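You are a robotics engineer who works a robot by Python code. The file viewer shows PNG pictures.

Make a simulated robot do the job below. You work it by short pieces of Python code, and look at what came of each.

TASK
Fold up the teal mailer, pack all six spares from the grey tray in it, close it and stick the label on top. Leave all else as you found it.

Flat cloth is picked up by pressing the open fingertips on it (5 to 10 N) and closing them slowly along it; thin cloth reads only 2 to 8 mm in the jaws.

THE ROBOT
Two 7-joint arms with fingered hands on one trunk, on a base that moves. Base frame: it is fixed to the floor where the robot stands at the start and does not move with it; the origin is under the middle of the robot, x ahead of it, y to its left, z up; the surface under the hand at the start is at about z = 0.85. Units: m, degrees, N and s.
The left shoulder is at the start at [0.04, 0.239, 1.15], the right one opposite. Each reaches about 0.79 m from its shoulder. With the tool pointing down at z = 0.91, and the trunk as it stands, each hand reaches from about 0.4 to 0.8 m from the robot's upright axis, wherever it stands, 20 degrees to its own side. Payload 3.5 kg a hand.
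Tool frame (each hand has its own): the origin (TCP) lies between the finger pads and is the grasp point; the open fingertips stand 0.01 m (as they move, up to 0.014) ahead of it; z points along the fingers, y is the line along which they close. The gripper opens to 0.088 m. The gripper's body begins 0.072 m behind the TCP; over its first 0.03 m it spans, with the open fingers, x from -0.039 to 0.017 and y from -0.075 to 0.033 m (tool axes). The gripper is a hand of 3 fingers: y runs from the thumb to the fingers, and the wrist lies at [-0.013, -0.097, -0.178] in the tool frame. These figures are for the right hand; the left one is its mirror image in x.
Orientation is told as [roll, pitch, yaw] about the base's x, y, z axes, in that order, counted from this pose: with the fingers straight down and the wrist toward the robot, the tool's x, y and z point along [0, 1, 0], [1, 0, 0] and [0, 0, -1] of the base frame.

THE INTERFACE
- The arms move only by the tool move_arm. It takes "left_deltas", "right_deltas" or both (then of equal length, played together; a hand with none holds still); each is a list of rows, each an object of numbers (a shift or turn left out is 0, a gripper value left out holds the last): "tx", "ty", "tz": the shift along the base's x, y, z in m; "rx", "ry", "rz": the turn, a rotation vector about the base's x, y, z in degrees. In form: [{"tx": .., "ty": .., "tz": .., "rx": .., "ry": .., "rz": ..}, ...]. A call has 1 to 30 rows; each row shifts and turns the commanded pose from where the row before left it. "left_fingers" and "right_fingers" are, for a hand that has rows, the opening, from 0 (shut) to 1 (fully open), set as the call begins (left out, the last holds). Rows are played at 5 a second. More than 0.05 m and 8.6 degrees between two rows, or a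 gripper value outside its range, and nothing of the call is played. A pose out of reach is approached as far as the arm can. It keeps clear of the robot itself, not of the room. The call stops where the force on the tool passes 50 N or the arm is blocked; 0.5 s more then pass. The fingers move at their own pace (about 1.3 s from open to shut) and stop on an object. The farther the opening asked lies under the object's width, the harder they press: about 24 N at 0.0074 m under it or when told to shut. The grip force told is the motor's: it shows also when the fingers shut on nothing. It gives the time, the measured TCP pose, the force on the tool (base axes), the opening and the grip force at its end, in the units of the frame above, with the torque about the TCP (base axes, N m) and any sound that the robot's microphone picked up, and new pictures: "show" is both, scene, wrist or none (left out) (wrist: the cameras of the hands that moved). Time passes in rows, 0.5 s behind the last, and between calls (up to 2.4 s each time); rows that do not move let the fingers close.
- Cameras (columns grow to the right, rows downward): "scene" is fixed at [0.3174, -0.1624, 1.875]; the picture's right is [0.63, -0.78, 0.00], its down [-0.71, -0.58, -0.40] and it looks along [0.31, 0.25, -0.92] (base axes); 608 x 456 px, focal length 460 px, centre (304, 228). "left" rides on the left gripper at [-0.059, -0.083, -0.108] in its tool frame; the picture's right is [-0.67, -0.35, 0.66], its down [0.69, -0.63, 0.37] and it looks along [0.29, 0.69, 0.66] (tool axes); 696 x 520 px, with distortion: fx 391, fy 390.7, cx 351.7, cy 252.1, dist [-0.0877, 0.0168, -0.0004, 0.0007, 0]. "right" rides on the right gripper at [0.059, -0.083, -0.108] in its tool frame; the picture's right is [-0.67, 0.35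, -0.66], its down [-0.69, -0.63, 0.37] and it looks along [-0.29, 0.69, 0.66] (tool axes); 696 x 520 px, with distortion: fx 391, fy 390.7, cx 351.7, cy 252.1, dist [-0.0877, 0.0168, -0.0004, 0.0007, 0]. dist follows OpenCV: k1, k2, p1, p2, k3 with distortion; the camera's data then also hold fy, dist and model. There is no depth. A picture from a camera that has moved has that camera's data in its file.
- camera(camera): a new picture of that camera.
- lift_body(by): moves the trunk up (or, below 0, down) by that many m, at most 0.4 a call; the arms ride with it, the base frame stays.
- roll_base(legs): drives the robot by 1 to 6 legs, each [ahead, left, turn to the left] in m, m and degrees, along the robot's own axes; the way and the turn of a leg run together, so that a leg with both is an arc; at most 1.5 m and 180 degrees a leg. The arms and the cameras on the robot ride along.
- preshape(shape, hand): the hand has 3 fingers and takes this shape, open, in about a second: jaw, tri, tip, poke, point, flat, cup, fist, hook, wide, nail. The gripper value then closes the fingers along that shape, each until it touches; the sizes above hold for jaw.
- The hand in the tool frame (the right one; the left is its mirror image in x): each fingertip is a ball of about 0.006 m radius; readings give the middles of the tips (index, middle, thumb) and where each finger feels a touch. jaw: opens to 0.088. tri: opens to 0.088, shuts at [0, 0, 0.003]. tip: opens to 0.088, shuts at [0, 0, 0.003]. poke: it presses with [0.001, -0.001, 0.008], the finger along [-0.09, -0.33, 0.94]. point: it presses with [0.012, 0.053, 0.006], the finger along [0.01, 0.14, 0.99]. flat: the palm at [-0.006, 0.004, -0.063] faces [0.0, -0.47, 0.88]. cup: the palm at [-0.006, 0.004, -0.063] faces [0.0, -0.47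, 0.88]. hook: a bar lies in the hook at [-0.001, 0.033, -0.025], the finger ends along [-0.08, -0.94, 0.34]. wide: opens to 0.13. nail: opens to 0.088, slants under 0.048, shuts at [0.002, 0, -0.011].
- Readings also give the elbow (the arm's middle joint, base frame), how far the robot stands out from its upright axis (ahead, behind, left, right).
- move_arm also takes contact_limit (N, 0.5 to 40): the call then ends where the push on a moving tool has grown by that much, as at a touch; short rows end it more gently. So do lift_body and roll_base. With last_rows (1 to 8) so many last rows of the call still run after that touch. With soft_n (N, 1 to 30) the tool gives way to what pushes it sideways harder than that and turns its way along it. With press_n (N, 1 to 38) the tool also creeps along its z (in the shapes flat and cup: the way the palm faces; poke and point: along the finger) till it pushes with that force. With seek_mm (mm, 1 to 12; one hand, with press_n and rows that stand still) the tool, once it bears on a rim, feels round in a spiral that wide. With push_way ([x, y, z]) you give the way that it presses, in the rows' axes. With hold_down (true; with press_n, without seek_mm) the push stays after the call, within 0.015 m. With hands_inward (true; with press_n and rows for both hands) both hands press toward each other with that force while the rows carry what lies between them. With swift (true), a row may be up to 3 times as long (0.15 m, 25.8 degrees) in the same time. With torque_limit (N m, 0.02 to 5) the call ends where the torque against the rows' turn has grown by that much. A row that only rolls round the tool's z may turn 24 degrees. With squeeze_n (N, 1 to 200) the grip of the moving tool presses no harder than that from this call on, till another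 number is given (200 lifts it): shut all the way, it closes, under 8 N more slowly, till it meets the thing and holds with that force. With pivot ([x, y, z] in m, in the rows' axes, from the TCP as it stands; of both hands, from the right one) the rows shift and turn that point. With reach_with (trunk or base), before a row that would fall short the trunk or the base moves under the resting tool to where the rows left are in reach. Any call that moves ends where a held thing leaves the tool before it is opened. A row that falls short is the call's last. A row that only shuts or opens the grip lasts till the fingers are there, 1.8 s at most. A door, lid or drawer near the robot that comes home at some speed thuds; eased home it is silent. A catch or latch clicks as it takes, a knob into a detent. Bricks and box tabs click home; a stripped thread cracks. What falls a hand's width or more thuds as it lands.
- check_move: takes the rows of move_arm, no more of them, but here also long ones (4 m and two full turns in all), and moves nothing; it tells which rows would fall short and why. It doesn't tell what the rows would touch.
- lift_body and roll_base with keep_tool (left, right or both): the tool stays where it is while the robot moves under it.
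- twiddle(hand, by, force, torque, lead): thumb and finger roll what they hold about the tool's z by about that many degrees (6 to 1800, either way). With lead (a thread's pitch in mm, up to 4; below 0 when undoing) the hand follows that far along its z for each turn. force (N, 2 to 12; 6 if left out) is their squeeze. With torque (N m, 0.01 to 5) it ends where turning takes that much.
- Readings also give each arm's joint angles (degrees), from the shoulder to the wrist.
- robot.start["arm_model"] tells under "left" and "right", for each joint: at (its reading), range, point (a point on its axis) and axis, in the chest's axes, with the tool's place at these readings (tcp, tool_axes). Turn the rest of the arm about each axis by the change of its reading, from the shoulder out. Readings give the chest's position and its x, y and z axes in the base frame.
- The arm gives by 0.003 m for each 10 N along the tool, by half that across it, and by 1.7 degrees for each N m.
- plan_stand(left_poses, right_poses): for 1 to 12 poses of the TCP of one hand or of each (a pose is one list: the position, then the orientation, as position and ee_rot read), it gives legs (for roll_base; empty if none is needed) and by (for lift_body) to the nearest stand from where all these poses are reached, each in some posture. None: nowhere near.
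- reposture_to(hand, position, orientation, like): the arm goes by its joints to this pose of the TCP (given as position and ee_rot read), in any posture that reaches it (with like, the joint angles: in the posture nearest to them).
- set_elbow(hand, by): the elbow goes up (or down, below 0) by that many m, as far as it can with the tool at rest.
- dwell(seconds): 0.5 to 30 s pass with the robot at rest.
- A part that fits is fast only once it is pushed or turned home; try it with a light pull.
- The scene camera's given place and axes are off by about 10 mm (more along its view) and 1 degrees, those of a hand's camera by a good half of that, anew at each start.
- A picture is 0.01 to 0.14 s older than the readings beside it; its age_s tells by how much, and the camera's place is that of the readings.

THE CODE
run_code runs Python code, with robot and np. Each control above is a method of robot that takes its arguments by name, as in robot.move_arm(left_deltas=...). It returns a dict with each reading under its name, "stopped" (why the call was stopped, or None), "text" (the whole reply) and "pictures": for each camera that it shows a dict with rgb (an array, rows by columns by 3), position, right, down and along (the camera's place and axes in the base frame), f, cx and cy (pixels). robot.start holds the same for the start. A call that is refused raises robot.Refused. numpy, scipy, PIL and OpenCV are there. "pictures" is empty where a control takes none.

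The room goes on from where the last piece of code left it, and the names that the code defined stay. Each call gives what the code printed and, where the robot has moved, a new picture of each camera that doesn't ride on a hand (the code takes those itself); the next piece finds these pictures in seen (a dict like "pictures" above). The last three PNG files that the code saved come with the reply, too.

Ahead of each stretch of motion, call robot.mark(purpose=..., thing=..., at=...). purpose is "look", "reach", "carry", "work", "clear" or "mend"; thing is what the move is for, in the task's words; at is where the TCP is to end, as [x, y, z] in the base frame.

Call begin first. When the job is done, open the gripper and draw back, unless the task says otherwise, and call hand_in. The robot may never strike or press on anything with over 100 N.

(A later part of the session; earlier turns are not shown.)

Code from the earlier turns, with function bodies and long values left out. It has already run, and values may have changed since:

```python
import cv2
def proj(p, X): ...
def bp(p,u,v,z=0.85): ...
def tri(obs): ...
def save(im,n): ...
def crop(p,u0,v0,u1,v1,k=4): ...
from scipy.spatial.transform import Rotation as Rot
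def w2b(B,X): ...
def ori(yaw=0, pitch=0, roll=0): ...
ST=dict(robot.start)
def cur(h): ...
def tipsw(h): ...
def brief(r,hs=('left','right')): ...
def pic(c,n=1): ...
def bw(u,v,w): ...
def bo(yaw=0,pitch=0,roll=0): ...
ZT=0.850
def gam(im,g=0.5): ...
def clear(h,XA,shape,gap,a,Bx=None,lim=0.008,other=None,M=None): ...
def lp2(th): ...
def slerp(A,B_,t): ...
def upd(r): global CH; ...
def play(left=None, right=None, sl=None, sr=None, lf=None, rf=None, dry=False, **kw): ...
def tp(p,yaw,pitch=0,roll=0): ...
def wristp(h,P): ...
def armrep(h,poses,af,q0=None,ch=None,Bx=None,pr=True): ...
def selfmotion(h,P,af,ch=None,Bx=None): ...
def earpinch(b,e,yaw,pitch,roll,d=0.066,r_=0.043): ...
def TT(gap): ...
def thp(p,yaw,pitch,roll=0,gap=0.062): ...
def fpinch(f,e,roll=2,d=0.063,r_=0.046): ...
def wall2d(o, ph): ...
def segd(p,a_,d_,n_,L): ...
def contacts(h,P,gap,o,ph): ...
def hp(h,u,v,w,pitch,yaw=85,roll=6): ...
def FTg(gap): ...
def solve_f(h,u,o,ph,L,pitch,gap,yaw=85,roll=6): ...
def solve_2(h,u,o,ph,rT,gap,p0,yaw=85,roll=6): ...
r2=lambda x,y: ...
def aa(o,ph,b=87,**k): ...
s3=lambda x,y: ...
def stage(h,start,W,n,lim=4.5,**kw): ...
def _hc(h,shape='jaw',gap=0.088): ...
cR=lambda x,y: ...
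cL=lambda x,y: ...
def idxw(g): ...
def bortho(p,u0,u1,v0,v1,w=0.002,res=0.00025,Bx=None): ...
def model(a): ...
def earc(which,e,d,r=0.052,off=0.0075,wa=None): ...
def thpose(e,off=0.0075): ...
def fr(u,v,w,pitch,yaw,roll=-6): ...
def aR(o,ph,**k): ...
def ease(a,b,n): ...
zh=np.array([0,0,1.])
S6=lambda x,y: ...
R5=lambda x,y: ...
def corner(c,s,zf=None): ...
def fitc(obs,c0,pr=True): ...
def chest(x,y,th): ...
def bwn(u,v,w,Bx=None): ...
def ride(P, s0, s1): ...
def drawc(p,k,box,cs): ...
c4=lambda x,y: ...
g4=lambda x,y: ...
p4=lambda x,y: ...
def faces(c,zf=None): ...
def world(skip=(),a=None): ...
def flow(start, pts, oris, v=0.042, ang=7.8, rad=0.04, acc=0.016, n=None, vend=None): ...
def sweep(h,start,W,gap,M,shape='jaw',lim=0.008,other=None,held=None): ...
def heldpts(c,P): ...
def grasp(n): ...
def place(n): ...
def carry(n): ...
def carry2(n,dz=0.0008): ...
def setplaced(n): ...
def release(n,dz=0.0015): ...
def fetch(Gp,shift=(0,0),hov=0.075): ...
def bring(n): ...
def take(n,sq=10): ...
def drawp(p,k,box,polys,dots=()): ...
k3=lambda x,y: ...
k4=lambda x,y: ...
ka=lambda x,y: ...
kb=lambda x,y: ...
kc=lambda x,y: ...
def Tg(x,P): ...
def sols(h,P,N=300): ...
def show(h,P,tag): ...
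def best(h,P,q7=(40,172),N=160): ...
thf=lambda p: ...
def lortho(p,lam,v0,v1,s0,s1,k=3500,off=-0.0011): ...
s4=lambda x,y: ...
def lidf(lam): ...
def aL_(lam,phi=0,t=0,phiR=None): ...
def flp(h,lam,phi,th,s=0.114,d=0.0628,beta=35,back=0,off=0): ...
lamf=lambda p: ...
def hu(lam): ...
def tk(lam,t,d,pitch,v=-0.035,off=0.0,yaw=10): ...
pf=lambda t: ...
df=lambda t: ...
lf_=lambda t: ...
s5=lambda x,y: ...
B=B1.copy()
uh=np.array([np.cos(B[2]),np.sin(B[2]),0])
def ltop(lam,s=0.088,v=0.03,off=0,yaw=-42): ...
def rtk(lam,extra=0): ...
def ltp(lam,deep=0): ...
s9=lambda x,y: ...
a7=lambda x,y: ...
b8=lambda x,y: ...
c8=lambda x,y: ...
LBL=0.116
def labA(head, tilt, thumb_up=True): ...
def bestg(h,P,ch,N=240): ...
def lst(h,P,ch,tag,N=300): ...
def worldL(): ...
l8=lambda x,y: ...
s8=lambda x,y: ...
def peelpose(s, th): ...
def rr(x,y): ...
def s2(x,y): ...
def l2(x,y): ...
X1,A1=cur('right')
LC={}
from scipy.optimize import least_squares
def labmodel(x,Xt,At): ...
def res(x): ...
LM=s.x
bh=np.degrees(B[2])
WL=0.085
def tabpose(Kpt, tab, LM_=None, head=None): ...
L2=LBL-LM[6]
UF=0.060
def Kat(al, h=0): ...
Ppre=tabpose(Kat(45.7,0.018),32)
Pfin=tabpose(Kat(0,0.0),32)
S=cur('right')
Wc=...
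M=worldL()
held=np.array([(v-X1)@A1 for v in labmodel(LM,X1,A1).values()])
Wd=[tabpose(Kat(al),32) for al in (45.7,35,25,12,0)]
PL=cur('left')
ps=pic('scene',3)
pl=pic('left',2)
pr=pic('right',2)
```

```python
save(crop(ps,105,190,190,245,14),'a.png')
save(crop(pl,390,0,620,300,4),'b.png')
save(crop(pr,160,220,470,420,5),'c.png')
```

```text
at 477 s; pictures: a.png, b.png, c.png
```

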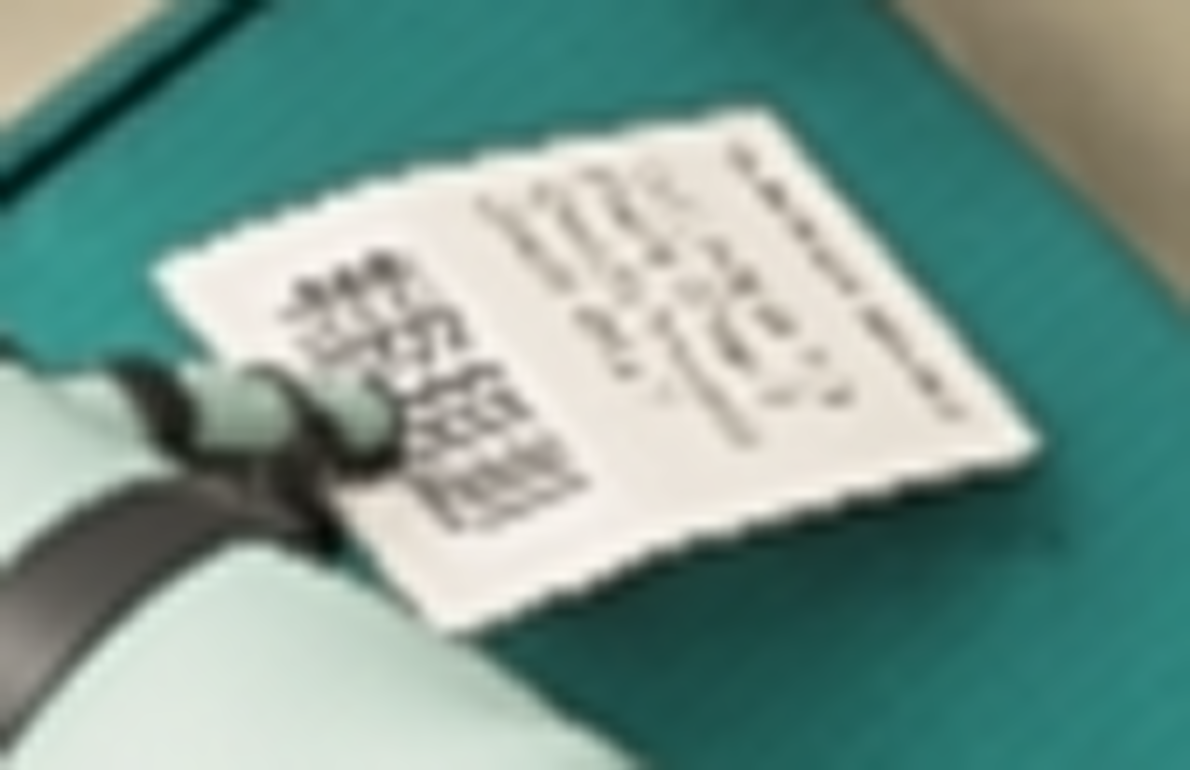

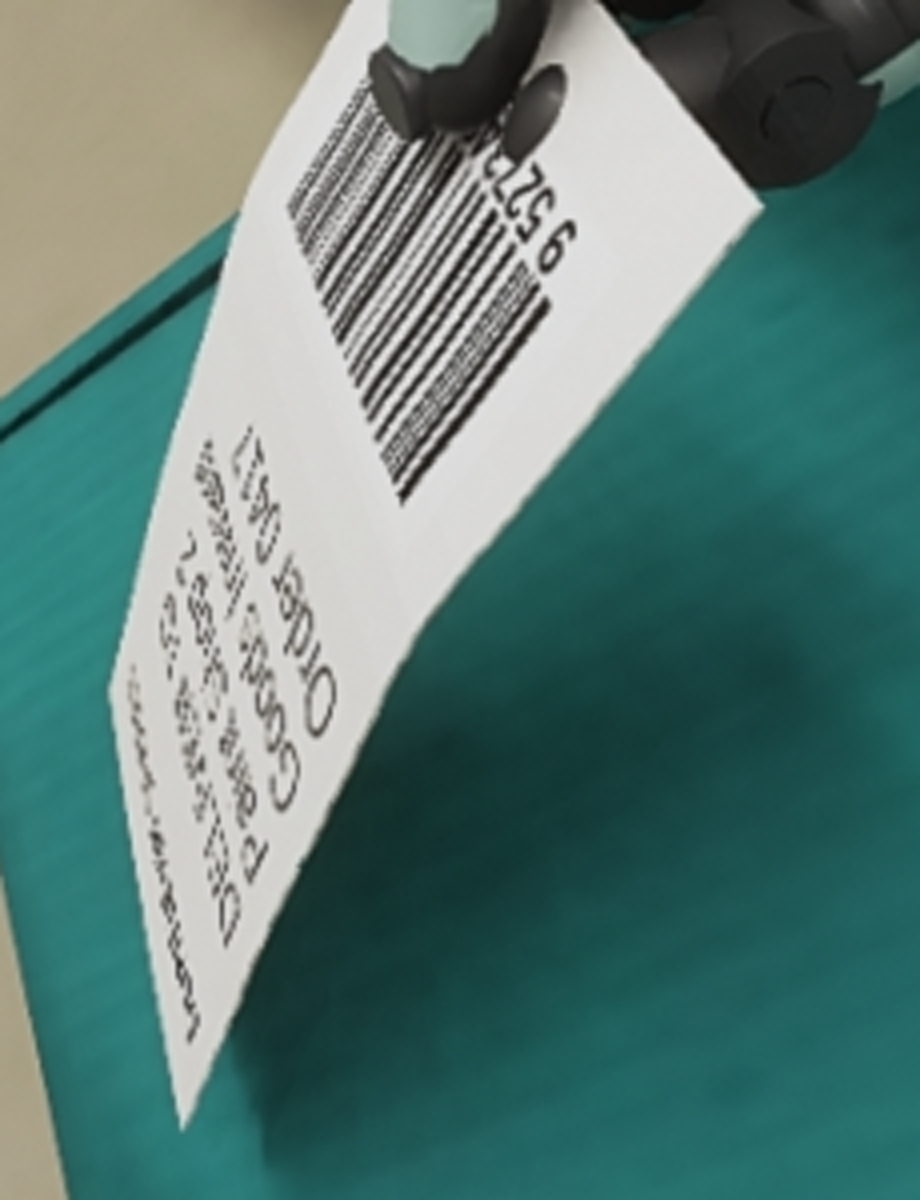

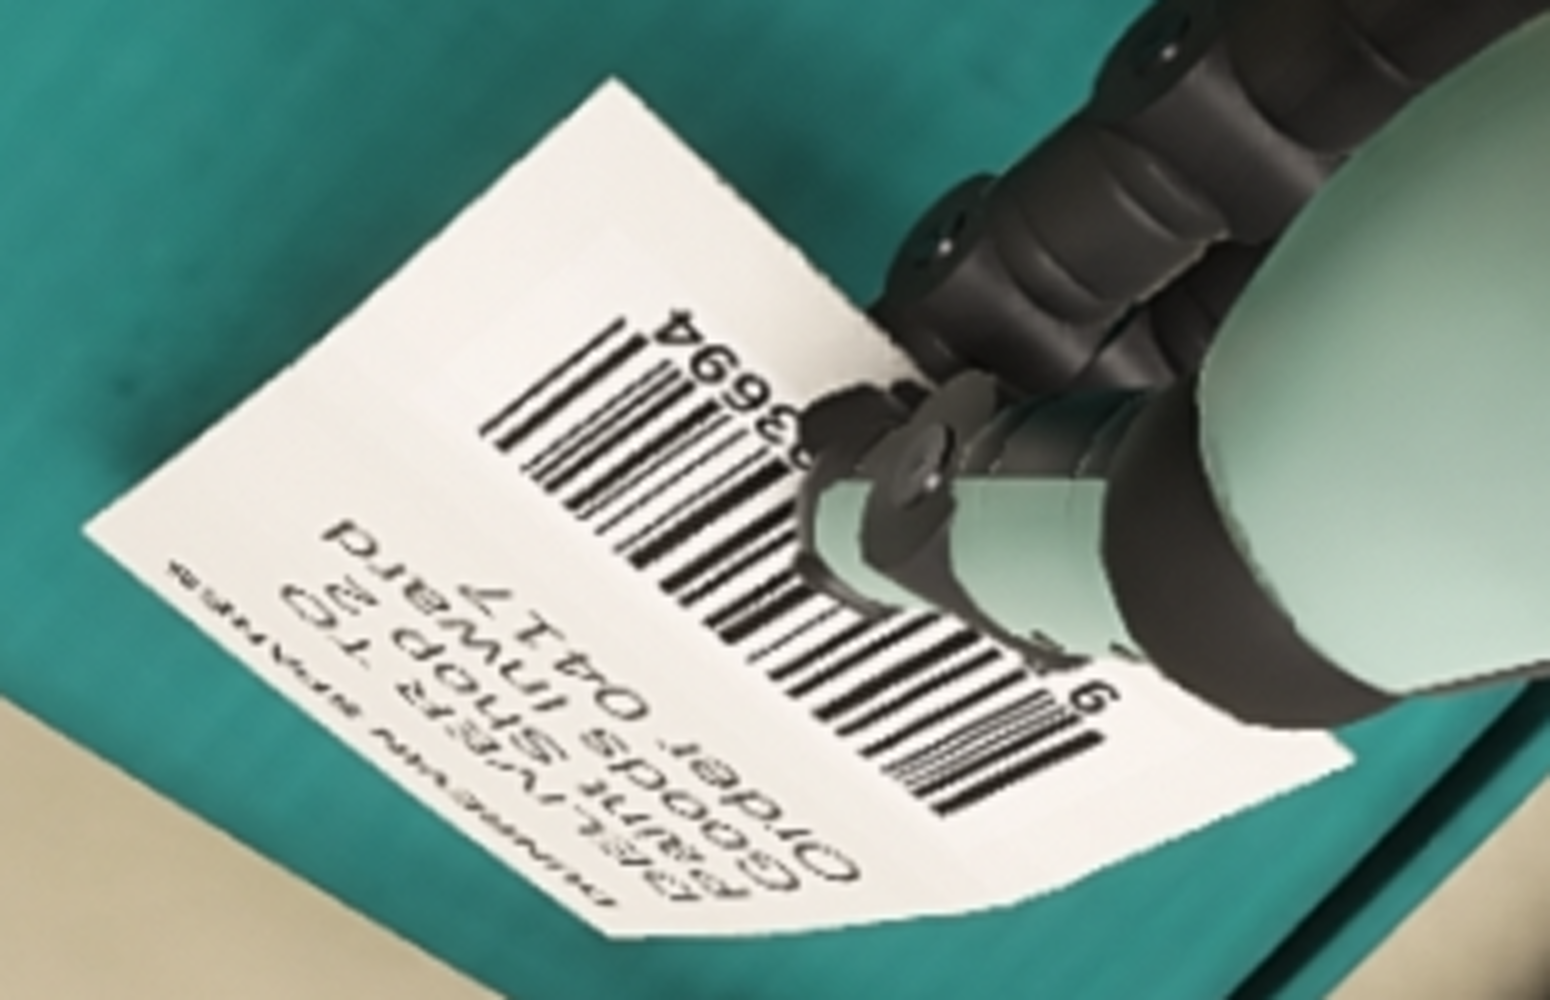

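```python
X1,A1=cur('right')
def s3(x,y): return (105+x/14-.5,190+y/14-.5)
def l3(x,y): return (390+x/4-.5,0+y/4-.5)
O={'s':(ps,{'NL':s3(148,268),'FL':s3(766,105),'FR':s3(1047,448),'NR':s3(445,638),'KL':s3(385,175),'KR':s3(665,545)}),
   'l':(pl,{'NL':l3(765,207),'FL':l3(183,1133),'FR':l3(109,697),'KL':l3(415,640),'KR':l3(250,180)}),
   'r':(pr,{'NR':rr(613,74),'FR':rr(81,528),'FL':rr(610,938),'NL':rr(1357,761),'KL':rr(1020,905)})}
for k in ['NL','NR','KL','KR','FL','FR']:
    o=[(p,*d[k]) for p,d in O.values() if k in d]; X,rs=tri(o); LC[k]=X; b=w2b(B,X); b[2]-=ZT
    print(k,b.round(4),np.round(rs,4),'tool',((X-X1)@A1).round(4))
def fitlab(cs):
    def res(x):
        P=labmodel(x,X1,A1); r=[]
        for c in cs:
            p,d=O[c]
            for k,uv in d.items(): r+=list((proj(p,P[k][None])[0]-uv)*(0.3 if k[0]=='K' else 1)*(2 if c=='s' else 1))
        r+=[(x[6]-0.038)*300]
        return r
    s=least_squares(res,LM); P=labmodel(s.x,X1,A1)
    print(cs,s.x[[0,1,2,6]].round(4),np.degrees(s.x[[3,4,5,7]]).round(1),'rms',np.sqrt(np.mean(s.fun**2)).round(2))
    print('   ',{k:(w2b(B,v)-[0,0,ZT]).round(4).tolist() for k,v in P.items() if k[0]!='K'})
    return s.x
for cs in ['r','l','ls','lsr']: xx=fitlab(cs)
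# lid corners seen now
for nm,p,uv in [('L back-right',pl,(369,120)),('R back-left',pr,(1061-696,477)),('S back-right',ps,(60+(1506-912)/3.6,150+342/3.6))]:
    print(nm,(w2b(B,bp(p,*uv,ZT+0.085))).round(4))
```

```text
NL [-0.0254  0.0393  0.1813] [0.0015 0.0012 0.0006] tool [-0.0399  0.0013 -0.006 ]
NR [-0.0314 -0.0395  0.1813] [0.0003 0.0003] tool [ 0.039  -0.0024 -0.0072]
KL [0.0088 0.0389 0.1633] [0.0005 0.0005 0.0004] tool [-0.0419 -0.0054  0.0319]
KR [ 0.0026 -0.0371  0.158 ] [0.0012 0.0012] tool [ 0.0344 -0.0045  0.0339]
FL [0.0636 0.0385 0.112 ] [0.0013 0.0009 0.0019] tool [-0.0443  0.0017  0.1067]
FR [ 0.059  -0.0378  0.1051] [0.0019 0.0013 0.0023] tool [0.0323 0.0028 0.1108]
r [ 0.0001  0.0008 -0.0052  0.0375] [10.7 -2.4  0.7 15.9] rms 0.12
    {'NL': [-0.0257, 0.0377, 0.1823], 'NR': [-0.0306, -0.0389, 0.1764], 'FL': [0.0653, 0.0373, 0.112], 'FR': [0.0604, -0.0393, 0.106]}
l [ 0.0006  0.0022 -0.0026  0.0385] [ 9.4 -2.4  0.5 15.6] rms 0.23
    {'NL': [-0.0246, 0.0373, 0.1795], 'NR': [-0.0295, -0.0394, 0.1738], 'FL': [0.0651, 0.0369, 0.1075], 'FR': [0.0603, -0.0397, 0.1018]}
ls [-0.0025  0.0004 -0.0045  0.0382] [ 9.9 -1.8  0.9 17.1] rms 1.05
    {'NL': [-0.0242, 0.0402, 0.1823], 'NR': [-0.0301, -0.0364, 0.1765], 'FL': [0.0646, 0.0388, 0.1094], 'FR': [0.0587, -0.0377, 0.1037]}
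lsr [-0.0009  0.0016 -0.0038  0.0381] [10.9 -2.3  0.8 17.1] rms 1.46
    {'NL': [-0.0248, 0.0387, 0.1809], 'NR': [-0.0301, -0.0379, 0.1749], 'FL': [0.0653, 0.0381, 0.1097], 'FR': [0.0601, -0.0385, 0.1037]}
L back-right [ 0.093  -0.1419  0.935 ]
R back-left [0.0982 0.1436 0.935 ]
S back-right [ 0.0954 -0.144   0.935 ]
at 477 s; pictures: none, as the robot has not moved
```

```python
LM=fitlab('r'); L2=LBL-LM[6]; UF=0.061
TAB=29.5; al0=TAB+np.degrees(LM[7])
S=cur('right')
Pa=tabpose(Kat(al0,0.002),TAB)
Wr=[(S[0]+(Pa[0]-S[0])*f,slerp(S[1],Pa[1],min(1,f*1.3))) for f in (0.15,0.38,0.6,0.8,1.0)]
for al in np.linspace(al0,3,13)[1:]:
    Wr.append(tabpose(Kat(al,0.002*(al>30)+0.001*(al<=30)),TAB+2.5*(1-al/al0)))
SL=cur('left'); AL=bo(-90+8) if False else ori(bh-80)
PLh=(bw(0.040,0,0.116),AL)
Wl=[]
for i in range(len(Wr)):
    f=(i+1)/len(Wr); g=np.clip((f-0.0)/1.0,0,1)
    Wl.append((SL[0]+(PLh[0]-SL[0])*np.array([g,g,g**1.4]),slerp(SL[1],AL,g)))
play(left=Wl,right=Wr,dry=True)
for PR,PLl in list(zip(Wr,Wl))[::2]:
    print((w2b(B,PR[0])-[0,0,ZT]).round(3),(w2b(B,PLl[0])-[0,0,ZT]).round(3),clear('right',PR,'wide',0.0,None,lim=0.008,other=('left',PLl,'jaw',0.04),M=M))
Pp=(bw(0.040,0,0.095),AL)
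print(clear('right',Wr[-1],'wide',0.0,None,lim=0.008,other=('left',Pp,'jaw',0.04),M=M))
```

```text
r [ 0.0001  0.0008 -0.0052  0.0375] [10.7 -2.4  0.7 15.9] rms 0.12
    {'NL': [-0.0257, 0.0377, 0.1823], 'NR': [-0.0306, -0.0389, 0.1764], 'FL': [0.0653, 0.0373, 0.112], 'FR': [0.0604, -0.0393, 0.106]}
left rows 17 max step 0.005 0.5
right rows 17 max step 0.006 1.9
every row is in reach
left fingertips at the last pose, as now bent (base frame): [[0.44, 0.33, 0.963], [0.454, 0.331, 0.963], [0.443, 0.364, 0.963]]
right fingertips at the last pose, as now bent (base frame): [[0.358, 0.352, 0.95], [0.36, 0.367, 0.95], [0.362, 0.357, 0.956]]
[-0.023 -0.001  0.174] [0.074 0.064 0.153] {}
[-0.023 -0.     0.166] [0.07  0.056 0.15 ] {}
[-0.022 -0.     0.159] [0.065 0.048 0.147] {}
[-0.029 -0.     0.152] [0.061 0.04  0.143] {}
[-0.034 -0.     0.144] [0.057 0.032 0.138] {}
[-0.038 -0.     0.134] [0.053 0.024 0.133] {}
[-0.042 -0.     0.126] [0.048 0.016 0.128] {}
[-0.044 -0.     0.116] [0.044 0.008 0.122] {}
[-0.045 -0.     0.107] [0.04  0.    0.116] {}
{}
at 477 s; pictures: scene
```

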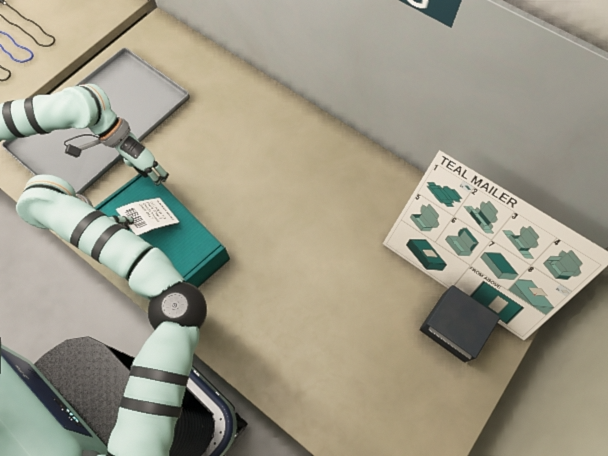

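```python
robot.mark(purpose='carry',thing='label',at=Wr[-1][0].round(3).tolist())
r=play(left=Wl,right=Wr,lf=0.42,contact_limit=5)
ps=pic('scene',3); pl=pic('left',2); pr=pic('right',2)
save(crop(ps,60,150,250,340,5),'a.png')
save(np.hstack([pl['rgb'],pr['rgb']]),'b.png')
print(ST['right_fingertips'])
```

```text
left rows 17 max step 0.005 0.5
right rows 17 max step 0.006 1.9
t 480.7 stopped: None
  left [0.4431, 0.3483, 0.9664] [-0.2, -0.1, -86.0] F [0.1, 0.5, 0.5] gap 0.0352 grip 0.2 q [71, 72, -59, 107, 131, -70, -21]
  right [0.3585, 0.3565, 0.9557] [2.9, 47.5, 174.1] F [-0.3, -0.6, -0.1] gap 0.0001 grip 14.4 q [116, -2, -86, 75, 124, -96, -44]
  | right_touch: [[0.0051, -0.0013, 0.0029], [-0.0097, 0.001, 0.0031], [-0.0001, 0.0004, 0.003]]
  | left joints allow a turn about the tool's z of: [60.0, -20.0]
  | right joints allow a turn about the tool's z of: [170.0, 0.0]
   miss left [ 0.7 -0.7  0.4] 0.4
   miss right [ 0.5 -1.7 -1.3] 0.2
[[0.0048, 0.002, 0.0028], [-0.0086, 0.005, 0.0027], [0.0003, -0.0035, 0.0017]]
at 481 s; pictures: scene, a.png, b.png
```

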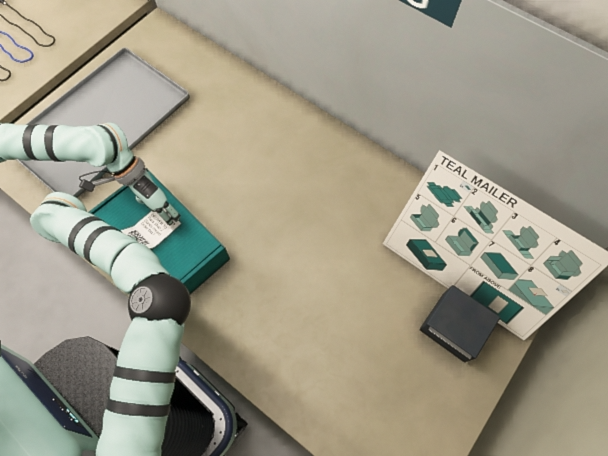

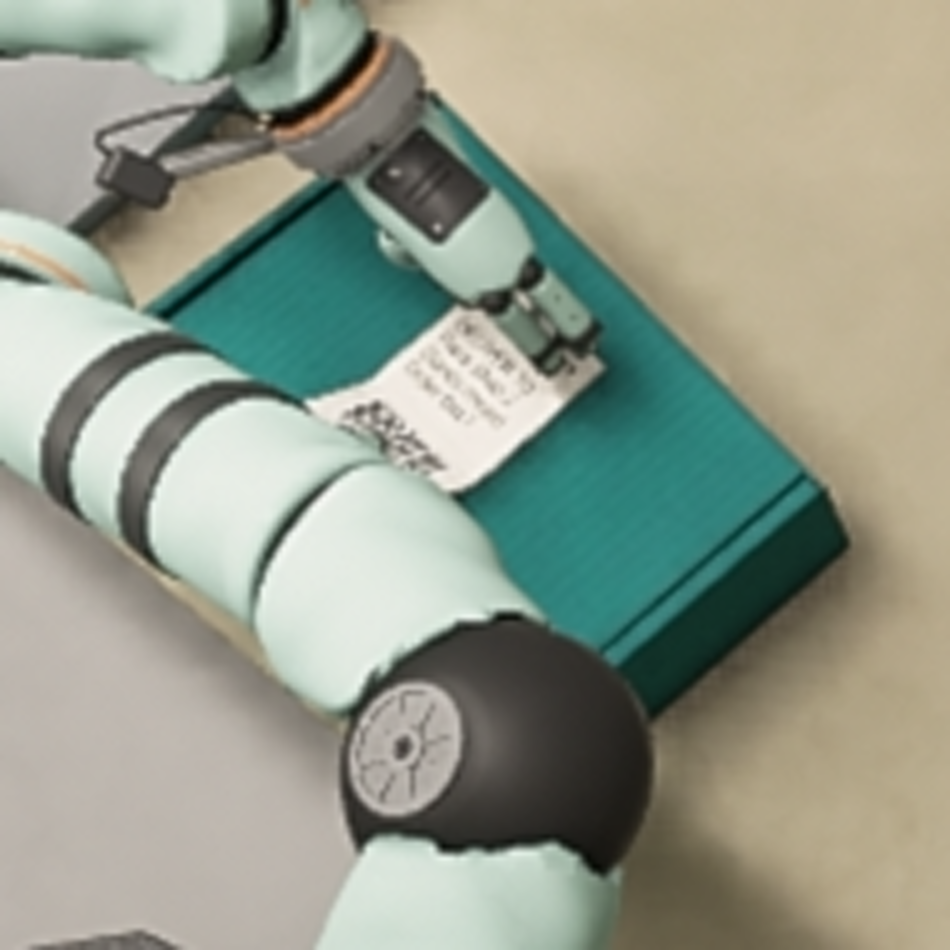

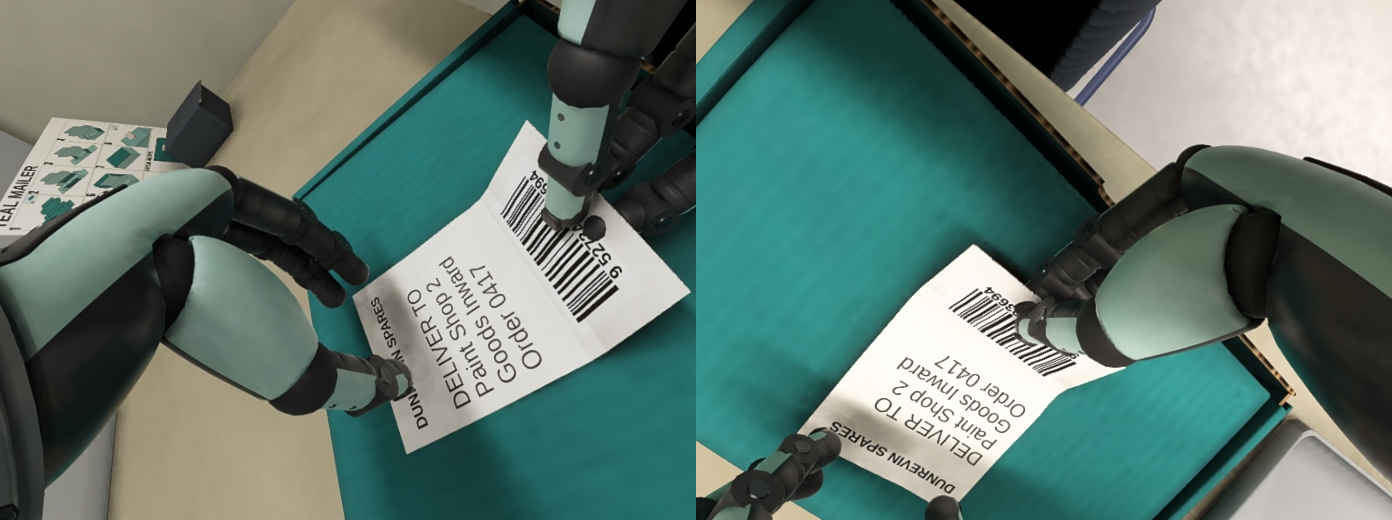

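```python
X1,A1=cur('right')
O={'l':(pl,{'NL':(691,292),'NR':(526.5,119.5),'FL':(406.5,453.5),'FR':(352,296),'KL':(604,355),'KR':(481,196)}),
   'r':(pr,{'NR':(972-696,243.5),'KR':(917-696,290),'KL':(1063-696,393)}),
   's':(ps,{'FR':(60+608/5-.5,150+367/5-.5)})}
LM0=LM.copy(); LM=LM0.copy(); LM[7]=-0.5
x=fitlab('l'); P=labmodel(x,X1,A1)
print({k:(w2b(B,v)-[0,0,ZT]).round(4).tolist() for k,v in P.items()})
for k in ['FL','FR','KL','KR']: print(k,w2b(B,bp(pl,*O['l'][1][k],ZT+0.0855)).round(4))
for k in ['NR','KR','KL','FR']:
    o=[(p,*d[k]) for p,d in O.values() if k in d]; X,rs=tri(o); print(k,(w2b(B,X)-[0,0,ZT]).round(4),np.round(rs,4))
save(crop(pl,330,90,696,470,3),'a.png')
```

```text
l [-0.0008  0.0006 -0.003   0.0356] [  5.5  -0.8  -4.5 -35.7] rms 0.61
    {'NL': [-0.0479, 0.0375, 0.104], 'NR': [-0.0456, -0.0391, 0.1106], 'FL': [0.0608, 0.0389, 0.0805], 'FR': [0.0632, -0.0378, 0.0871]}
{'NL': [-0.0479, 0.0375, 0.104], 'NR': [-0.0456, -0.0391, 0.1106], 'KL': [-0.0195, 0.0366, 0.0826], 'KR': [-0.0172, -0.0401, 0.0891], 'FL': [0.0608, 0.0389, 0.0805], 'FR': [0.0632, -0.0378, 0.0871]}
FL [0.0578 0.0398 0.9355]
FR [ 0.0641 -0.0388  0.9355]
KL [-0.021   0.0372  0.9355]
KR [-0.0149 -0.0432  0.9355]
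NR [-0.0459 -0.0393  0.1103] [0.0004 0.0004]
KR [-0.0152 -0.0402  0.0892] [0. 0.]
KL [-0.0207  0.0375  0.0871] [0.0004 0.0004]
FR [ 0.0599 -0.0349  0.0906] [0.0007 0.0007]
at 481 s; pictures: a.png
```

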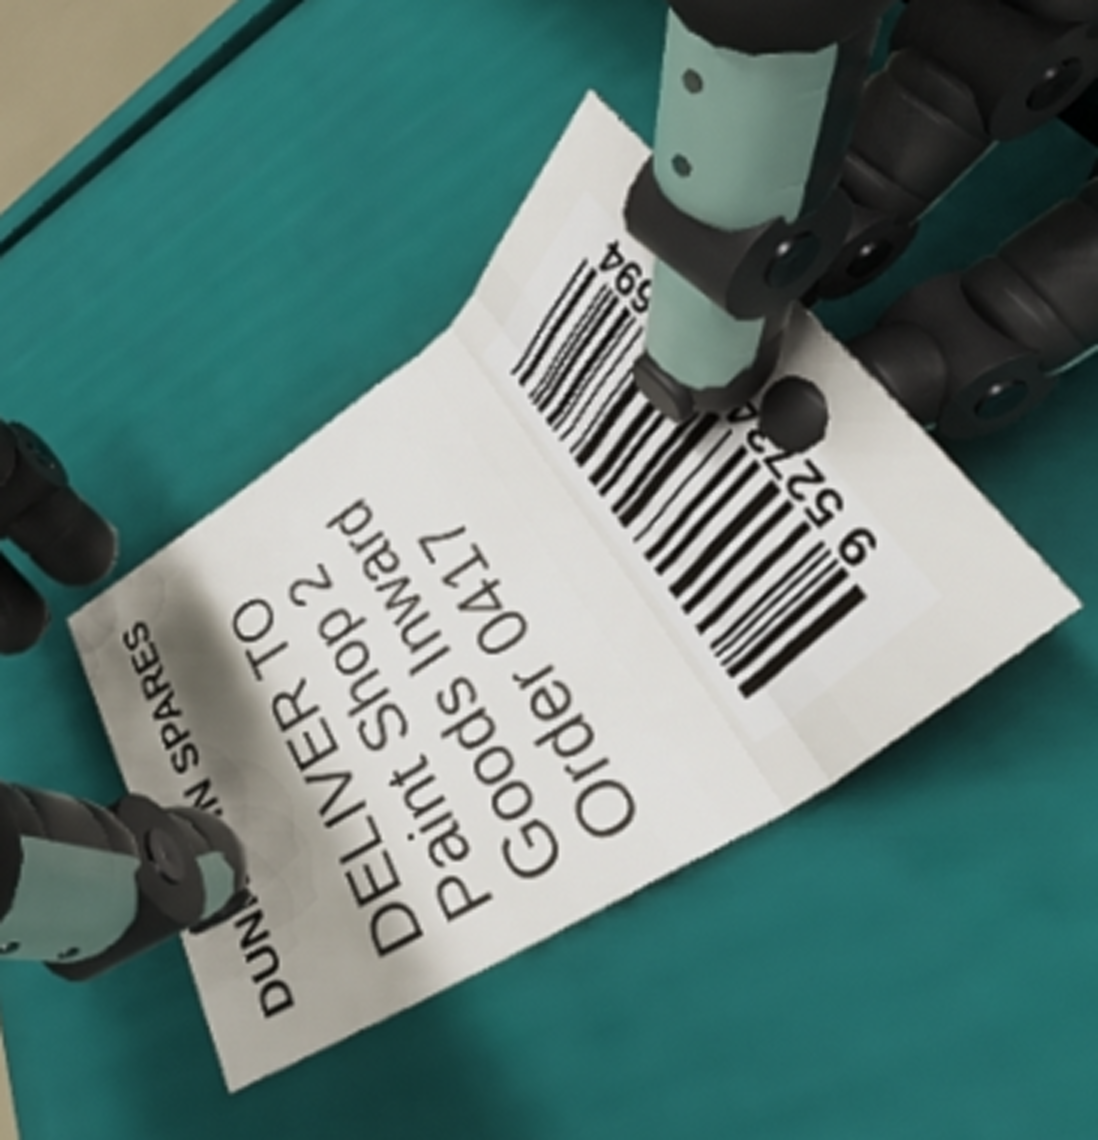

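```python
SL=cur('left'); T=bw(0.036,0,0.089)
robot.mark(purpose='work',thing='label',at=bw(0.036,0,0.095).round(3).tolist())
Wl=[(SL[0]+(T-SL[0])*np.array([min(1,f*2),min(1,f*2),f]),SL[1]) for f in np.linspace(0,1,8)[1:]]
r=play(left=Wl,contact_limit=6)
r=upd(robot.move_arm(left_deltas=[{}]*4,press_n=13,hold_down=True)); brief(r)
pl=pic('left',2); pr=pic('right',2)
save(np.hstack([pl['rgb'],pr['rgb']]),'b.png')
```

```text
left rows 7 max step 0.004 0.0
t 482.7 stopped: stopped in row 7 (left hand): the force on the tool changed by as much as was asked; the commanded pose now lies on the row's line, as far along as the tool got
  left [0.4386, 0.3499, 0.9452] [-0.2, -0.1, -86.0] F [0.0, -0.3, 1.4] gap 0.0358 grip 0.0 q [68, 72, -59, 108, 128, -68, -22]
  | left_touch: [-, [0.0129, 0.0235, 0.0104], -]
  | right_touch: [[0.005, -0.0003, 0.0031], [-0.009, -0.0009, 0.0022], [0.0001, -0.0005, 0.003]]
  | left joints allow a turn about the tool's z of: [60.0, -40.0]
  | stopped in row 7 (left hand): the force on the tool changed by as much as was asked; the commanded pose now lies on the row's line, as far along as the tool got
   miss left [0.2 0.4 6.2] 0.0
t 483.9 stopped: None
  left [0.4379, 0.3485, 0.9448] [0.0, -0.2, -85.9] F [-0.6, 1.2, 12.8] gap 0.0379 grip 0.0 q [68, 72, -59, 108, 128, -67, -22]
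  right [0.3584, 0.3565, 0.9563] [2.8, 47.6, 174.1] F [0.7, 0.0, 0.5] gap 0.0001 grip 13.7 q [116, -2, -86, 75, 124, -96, -45]
  | left_mean force: [-0.12, 0.58, 10.58]
  | left_still pressing with: 13
  | left_touch: [[-0.0079, 0.0256, 0.0094], [0.0118, 0.0225, 0.009], [-0.0034, -0.029, 0.0101]]
  | right_mean force: [0.65, 0.1, -0.03]
  | right_touch: [[0.006, 0.0003, 0.0027], [-0.0097, 0.0008, 0.0017], [0.0005, -0.0013, 0.0027]]
  | left joints allow a turn about the tool's z of: [70.0, -40.0]
at 484 s; pictures: scene, b.png
```

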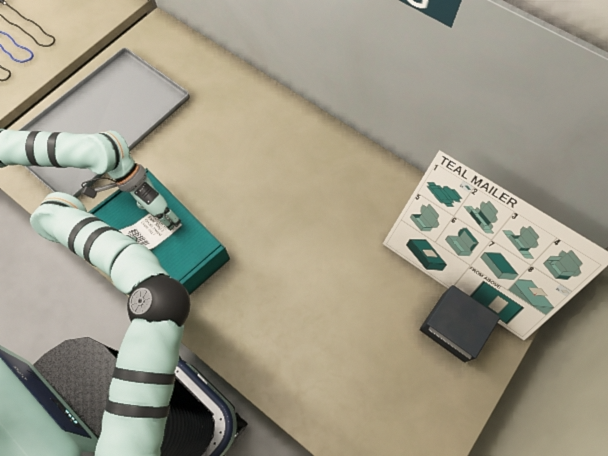

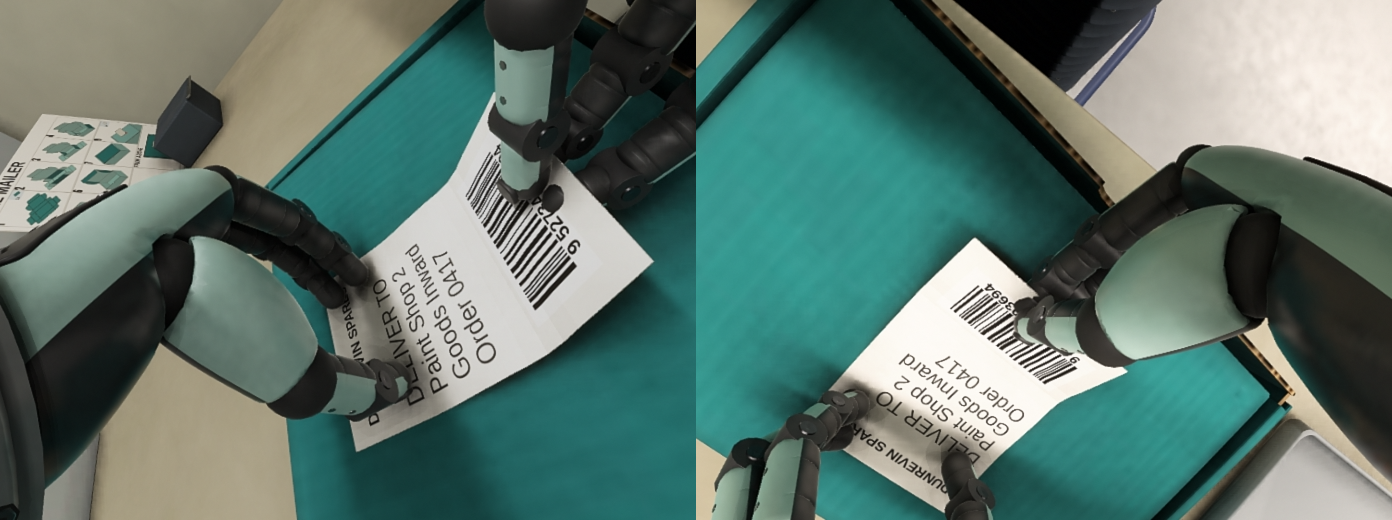

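```python
S=cur('right')
db=-uh*np.cos(np.radians(36))+zh*np.sin(np.radians(36))
Rrest=(np.array([0.33,0.02,1.04]),labA(10,55))
W1=[(S[0]+zh*0.001,S[1]),(S[0]+zh*0.002+db*0.002,S[1])]+[(S[0]+zh*0.002+db*d,S[1]) for d in (0.008,0.018,0.032,0.046)]
W2=flow(W1[-1],[W1[-1][0]+db*0.02+[0,-0.03,0.01],Rrest[0]],[(1,Rrest[1])],v=0.04,acc=0.03)
play(right=W1+W2,dry=True)
sweep('right',S,W1+W2,0.012,M,shape='wide',lim=0.008,other=('left',cur('left'),'jaw',0.038))
q=armrep('right',(W1+W2)[5::3],aL_(91,88,90))
```

```text
right rows 16 max step 0.04 2.5
every row is in reach
right fingertips at the last pose, as now bent (base frame): [[0.33, 0.015, 1.036], [0.327, 0.029, 1.035], [0.334, 0.021, 1.041]]
  rows 16 {'itip/lid': (8, 1), 'mtip/lid': (6, 1), 'mid/lid': (7, 1)}
   [0.321 0.361 0.985] [119  -2 -82  80 127 -99 -38] err 0.0 mar 21 elb [0.29 0.11 1.23] front 205 table 281
   [0.311 0.267 1.014] [ 116   17  -79  105  130 -100  -38] err 0.0 mar 34 elb [0.32 0.01 1.26] front 235 table 314
   [0.32  0.148 1.027] [ 110   42  -77  124  134 -101  -49] err 0.0 mar 20 elb [ 0.32 -0.12  1.26] oR 251 table 330
   [0.329 0.035 1.038] [ 104   67  -74  132  141 -103  -71] err 0.0 mar 12 elb [ 0.25 -0.24  1.25] oR 306 table 345
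at 484 s; pictures: scene
```

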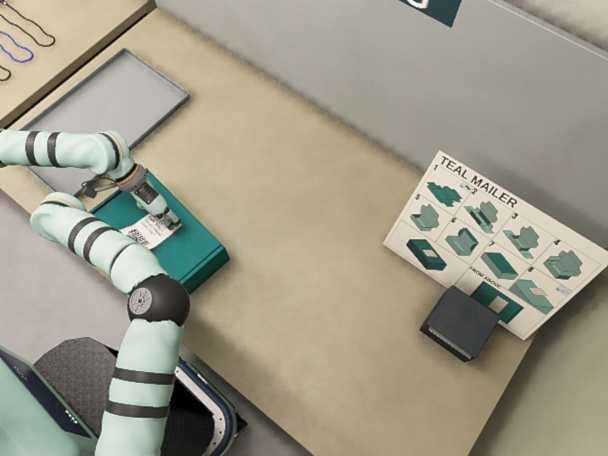

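```python
robot.mark(purpose='clear',thing='label',at=W1[-1][0].round(3).tolist())
r=play(right=W1,rf=0.10,contact_limit=6)
print(ST['left_position'],ST['left_force'])
ps=pic('scene',2); pl=pic('left',2); pr=pic('right',2)
save(np.hstack([pl['rgb'],pr['rgb']]),'b.png')
```

```text
right rows 6 max step 0.014 0.0
t 485.2 stopped: stopped in row 4 (right hand): the force on the tool changed by as much as was asked; the commanded pose now lies on the row's line, as far along as the tool got
  right [0.3574, 0.3558, 0.9593] [2.9, 47.5, 174.1] F [2.4, 0.1, -0.3] gap 0.0149 grip 0.0 q [115, -2, -85, 75, 124, -97, -45]
  | left_still pressing with: 13
  | left_touch: [-, [0.0114, 0.0223, 0.01], [-0.0025, -0.0267, 0.0098]]
  | right_touch: [-, [-0.0095, 0.0061, 0.0012], -]
  | right joints allow a turn about the tool's z of: [170.0, 0.0]
  | stopped in row 4 (right hand): the force on the tool changed by as much as was asked; the commanded pose now lies on the row's line, as far along as the tool got
   miss right [ 36.   -4.8 -26. ] 0.1
[0.438, 0.3482, 0.9453] [-1.7, 1.3, 14.9]
at 485 s; pictures: scene, b.png
```

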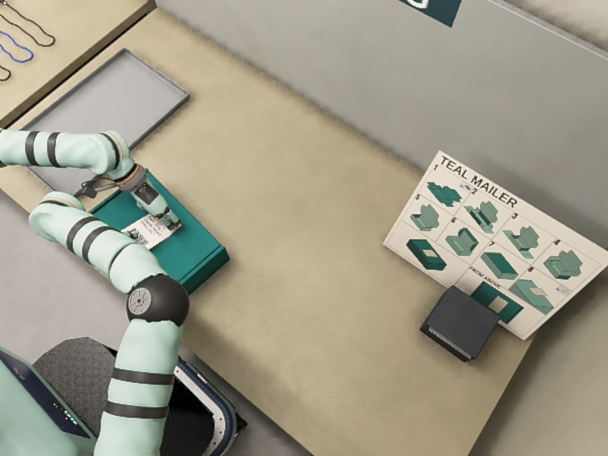

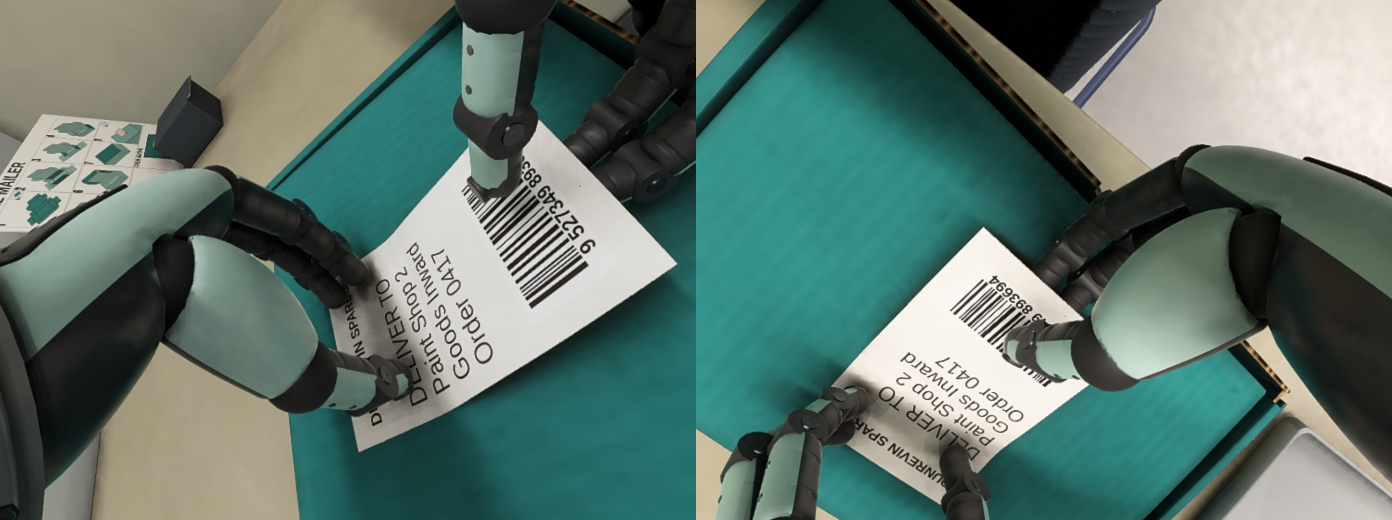

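```python
print(ST['right_fingertips'],ST['right_wrist_torque'])
print((np.array([w2b(B,t) for t in tipsw('right')])-[0,0,ZT]).round(4))
save(crop(pl,330,60,696,470,3),'a.png')
save(gam(crop(pr,240,190,450,420,5),0.7) if 'gam' in globals() else crop(pr,240,190,450,420,5),'b.png')
for k,uv in {'FL':(358,451.5),'HL':(443,417),'HR':(381,246)}.items(): print(k,(w2b(B,bp(pl,*uv,ZT+0.0858))-[0,0,ZT]).round(4))
```

```text
[[0.0047, 0.0159, 0.0023], [-0.0095, 0.0123, 0.0027], [0.0007, -0.0133, 0.0033]] [0.02, -0.02, 0.02]
[[-0.0544 -0.0075  0.0962]
 [-0.0512  0.0067  0.0981]
 [-0.0338 -0.0034  0.1169]]
FL [0.0591 0.0374 0.0858]
HL [0.0227 0.0385 0.0858]
HR [ 0.0239 -0.036   0.0858]
at 485 s; pictures: a.png, b.png
```

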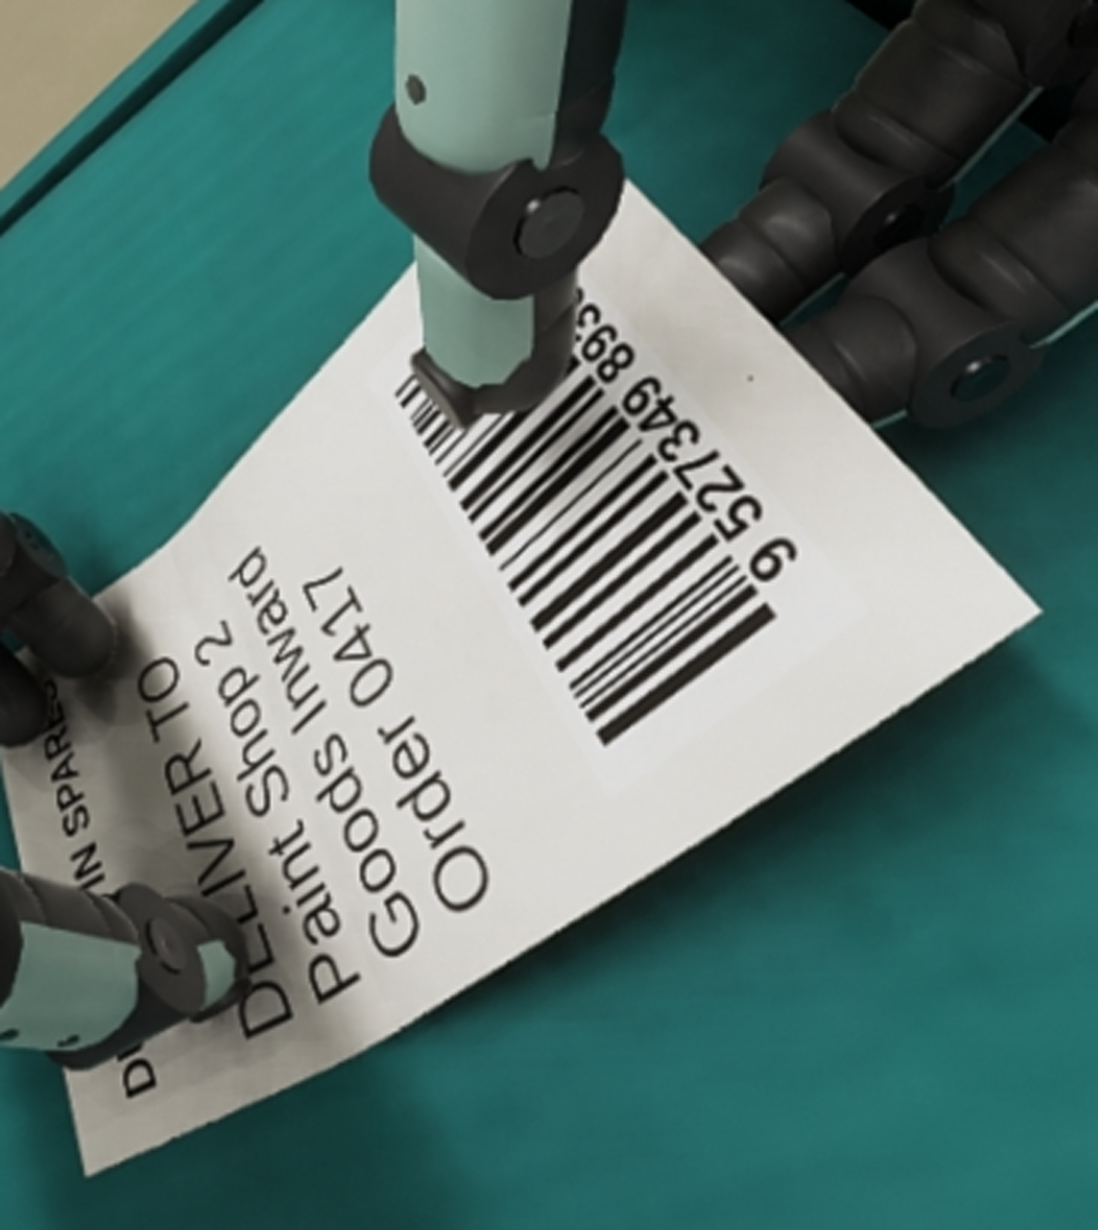

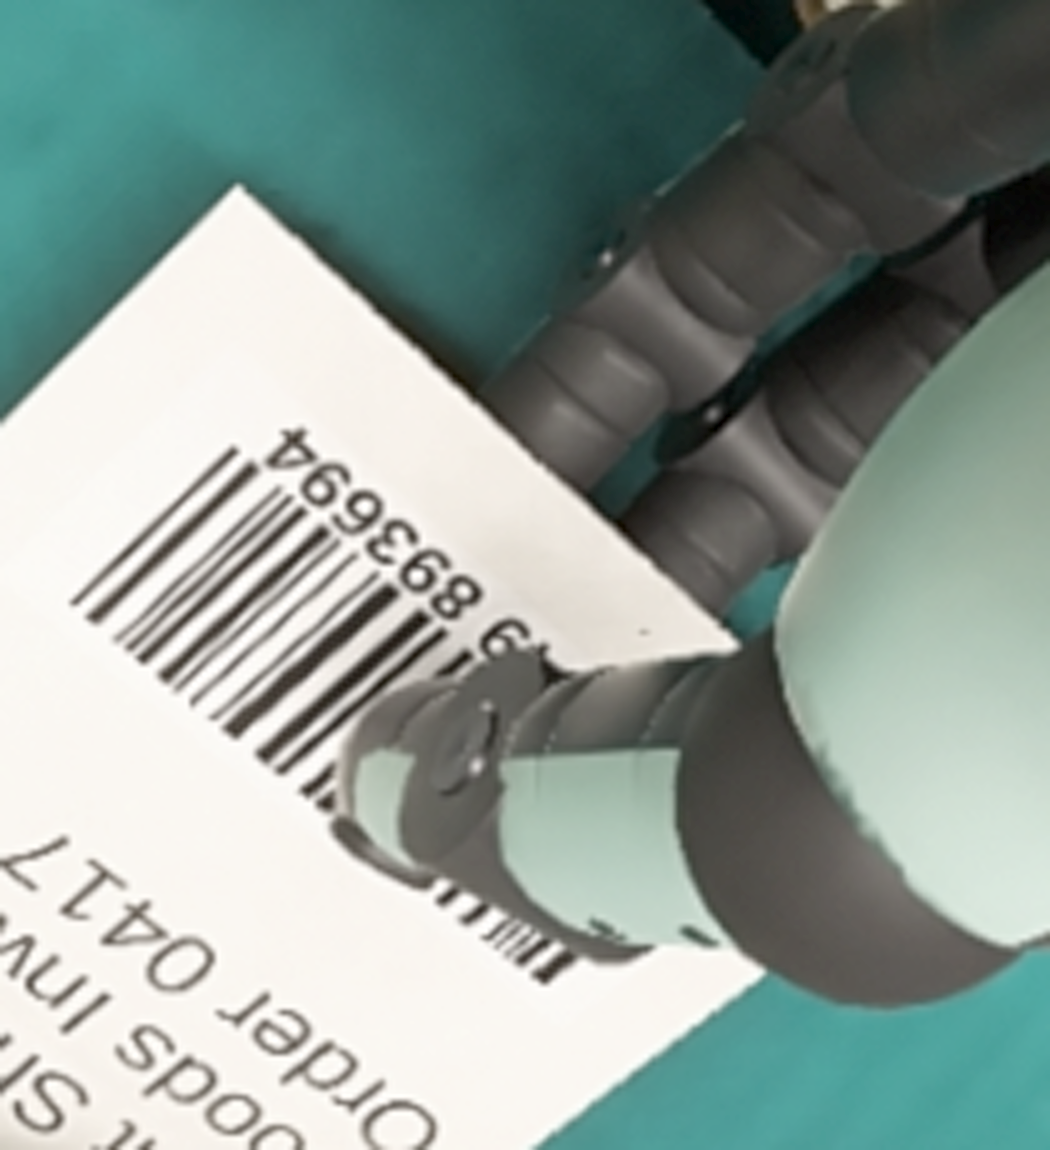

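```python
S=cur('right')
W1=[(S[0]-uh*d-zh*min(d*0.15,0.001),S[1]) for d in (0.003,0.007,0.012,0.017,0.022,0.027)]
robot.mark(purpose='clear',thing='label',at=W1[-1][0].round(3).tolist())
r=play(right=W1,contact_limit=9)
print(ST['left_position'],ST['left_force'],ST['right_fingertips'])
ps=pic('scene',2); pl=pic('left',2); pr=pic('right',2)
save(np.hstack([pl['rgb'],pr['rgb']]),'b.png')
```

```text
right rows 6 max step 0.005 0.0
t 487.7 stopped: None
  right [0.3302, 0.3592, 0.9577] [2.9, 47.5, 174.1] F [-0.3, -0.4, -0.5] gap 0.0124 grip 0.1 q [115, -3, -83, 79, 123, -99, -39]
  | left_still pressing with: 13
  | left_touch: [-, [0.0105, 0.0224, 0.0098], [-0.0032, -0.0277, 0.0102]]
  | right joints allow a turn about the tool's z of: [170.0, 0.0]
   miss right [-0.4  0.4 -0.6] 0.0
[0.4375, 0.3489, 0.945] [-1.8, 2.0, 13.6] [[0.0051, 0.0135, 0.0035], [-0.0095, 0.0123, 0.0027], [0.0007, -0.0133, 0.0033]]
at 488 s; pictures: scene, b.png
```

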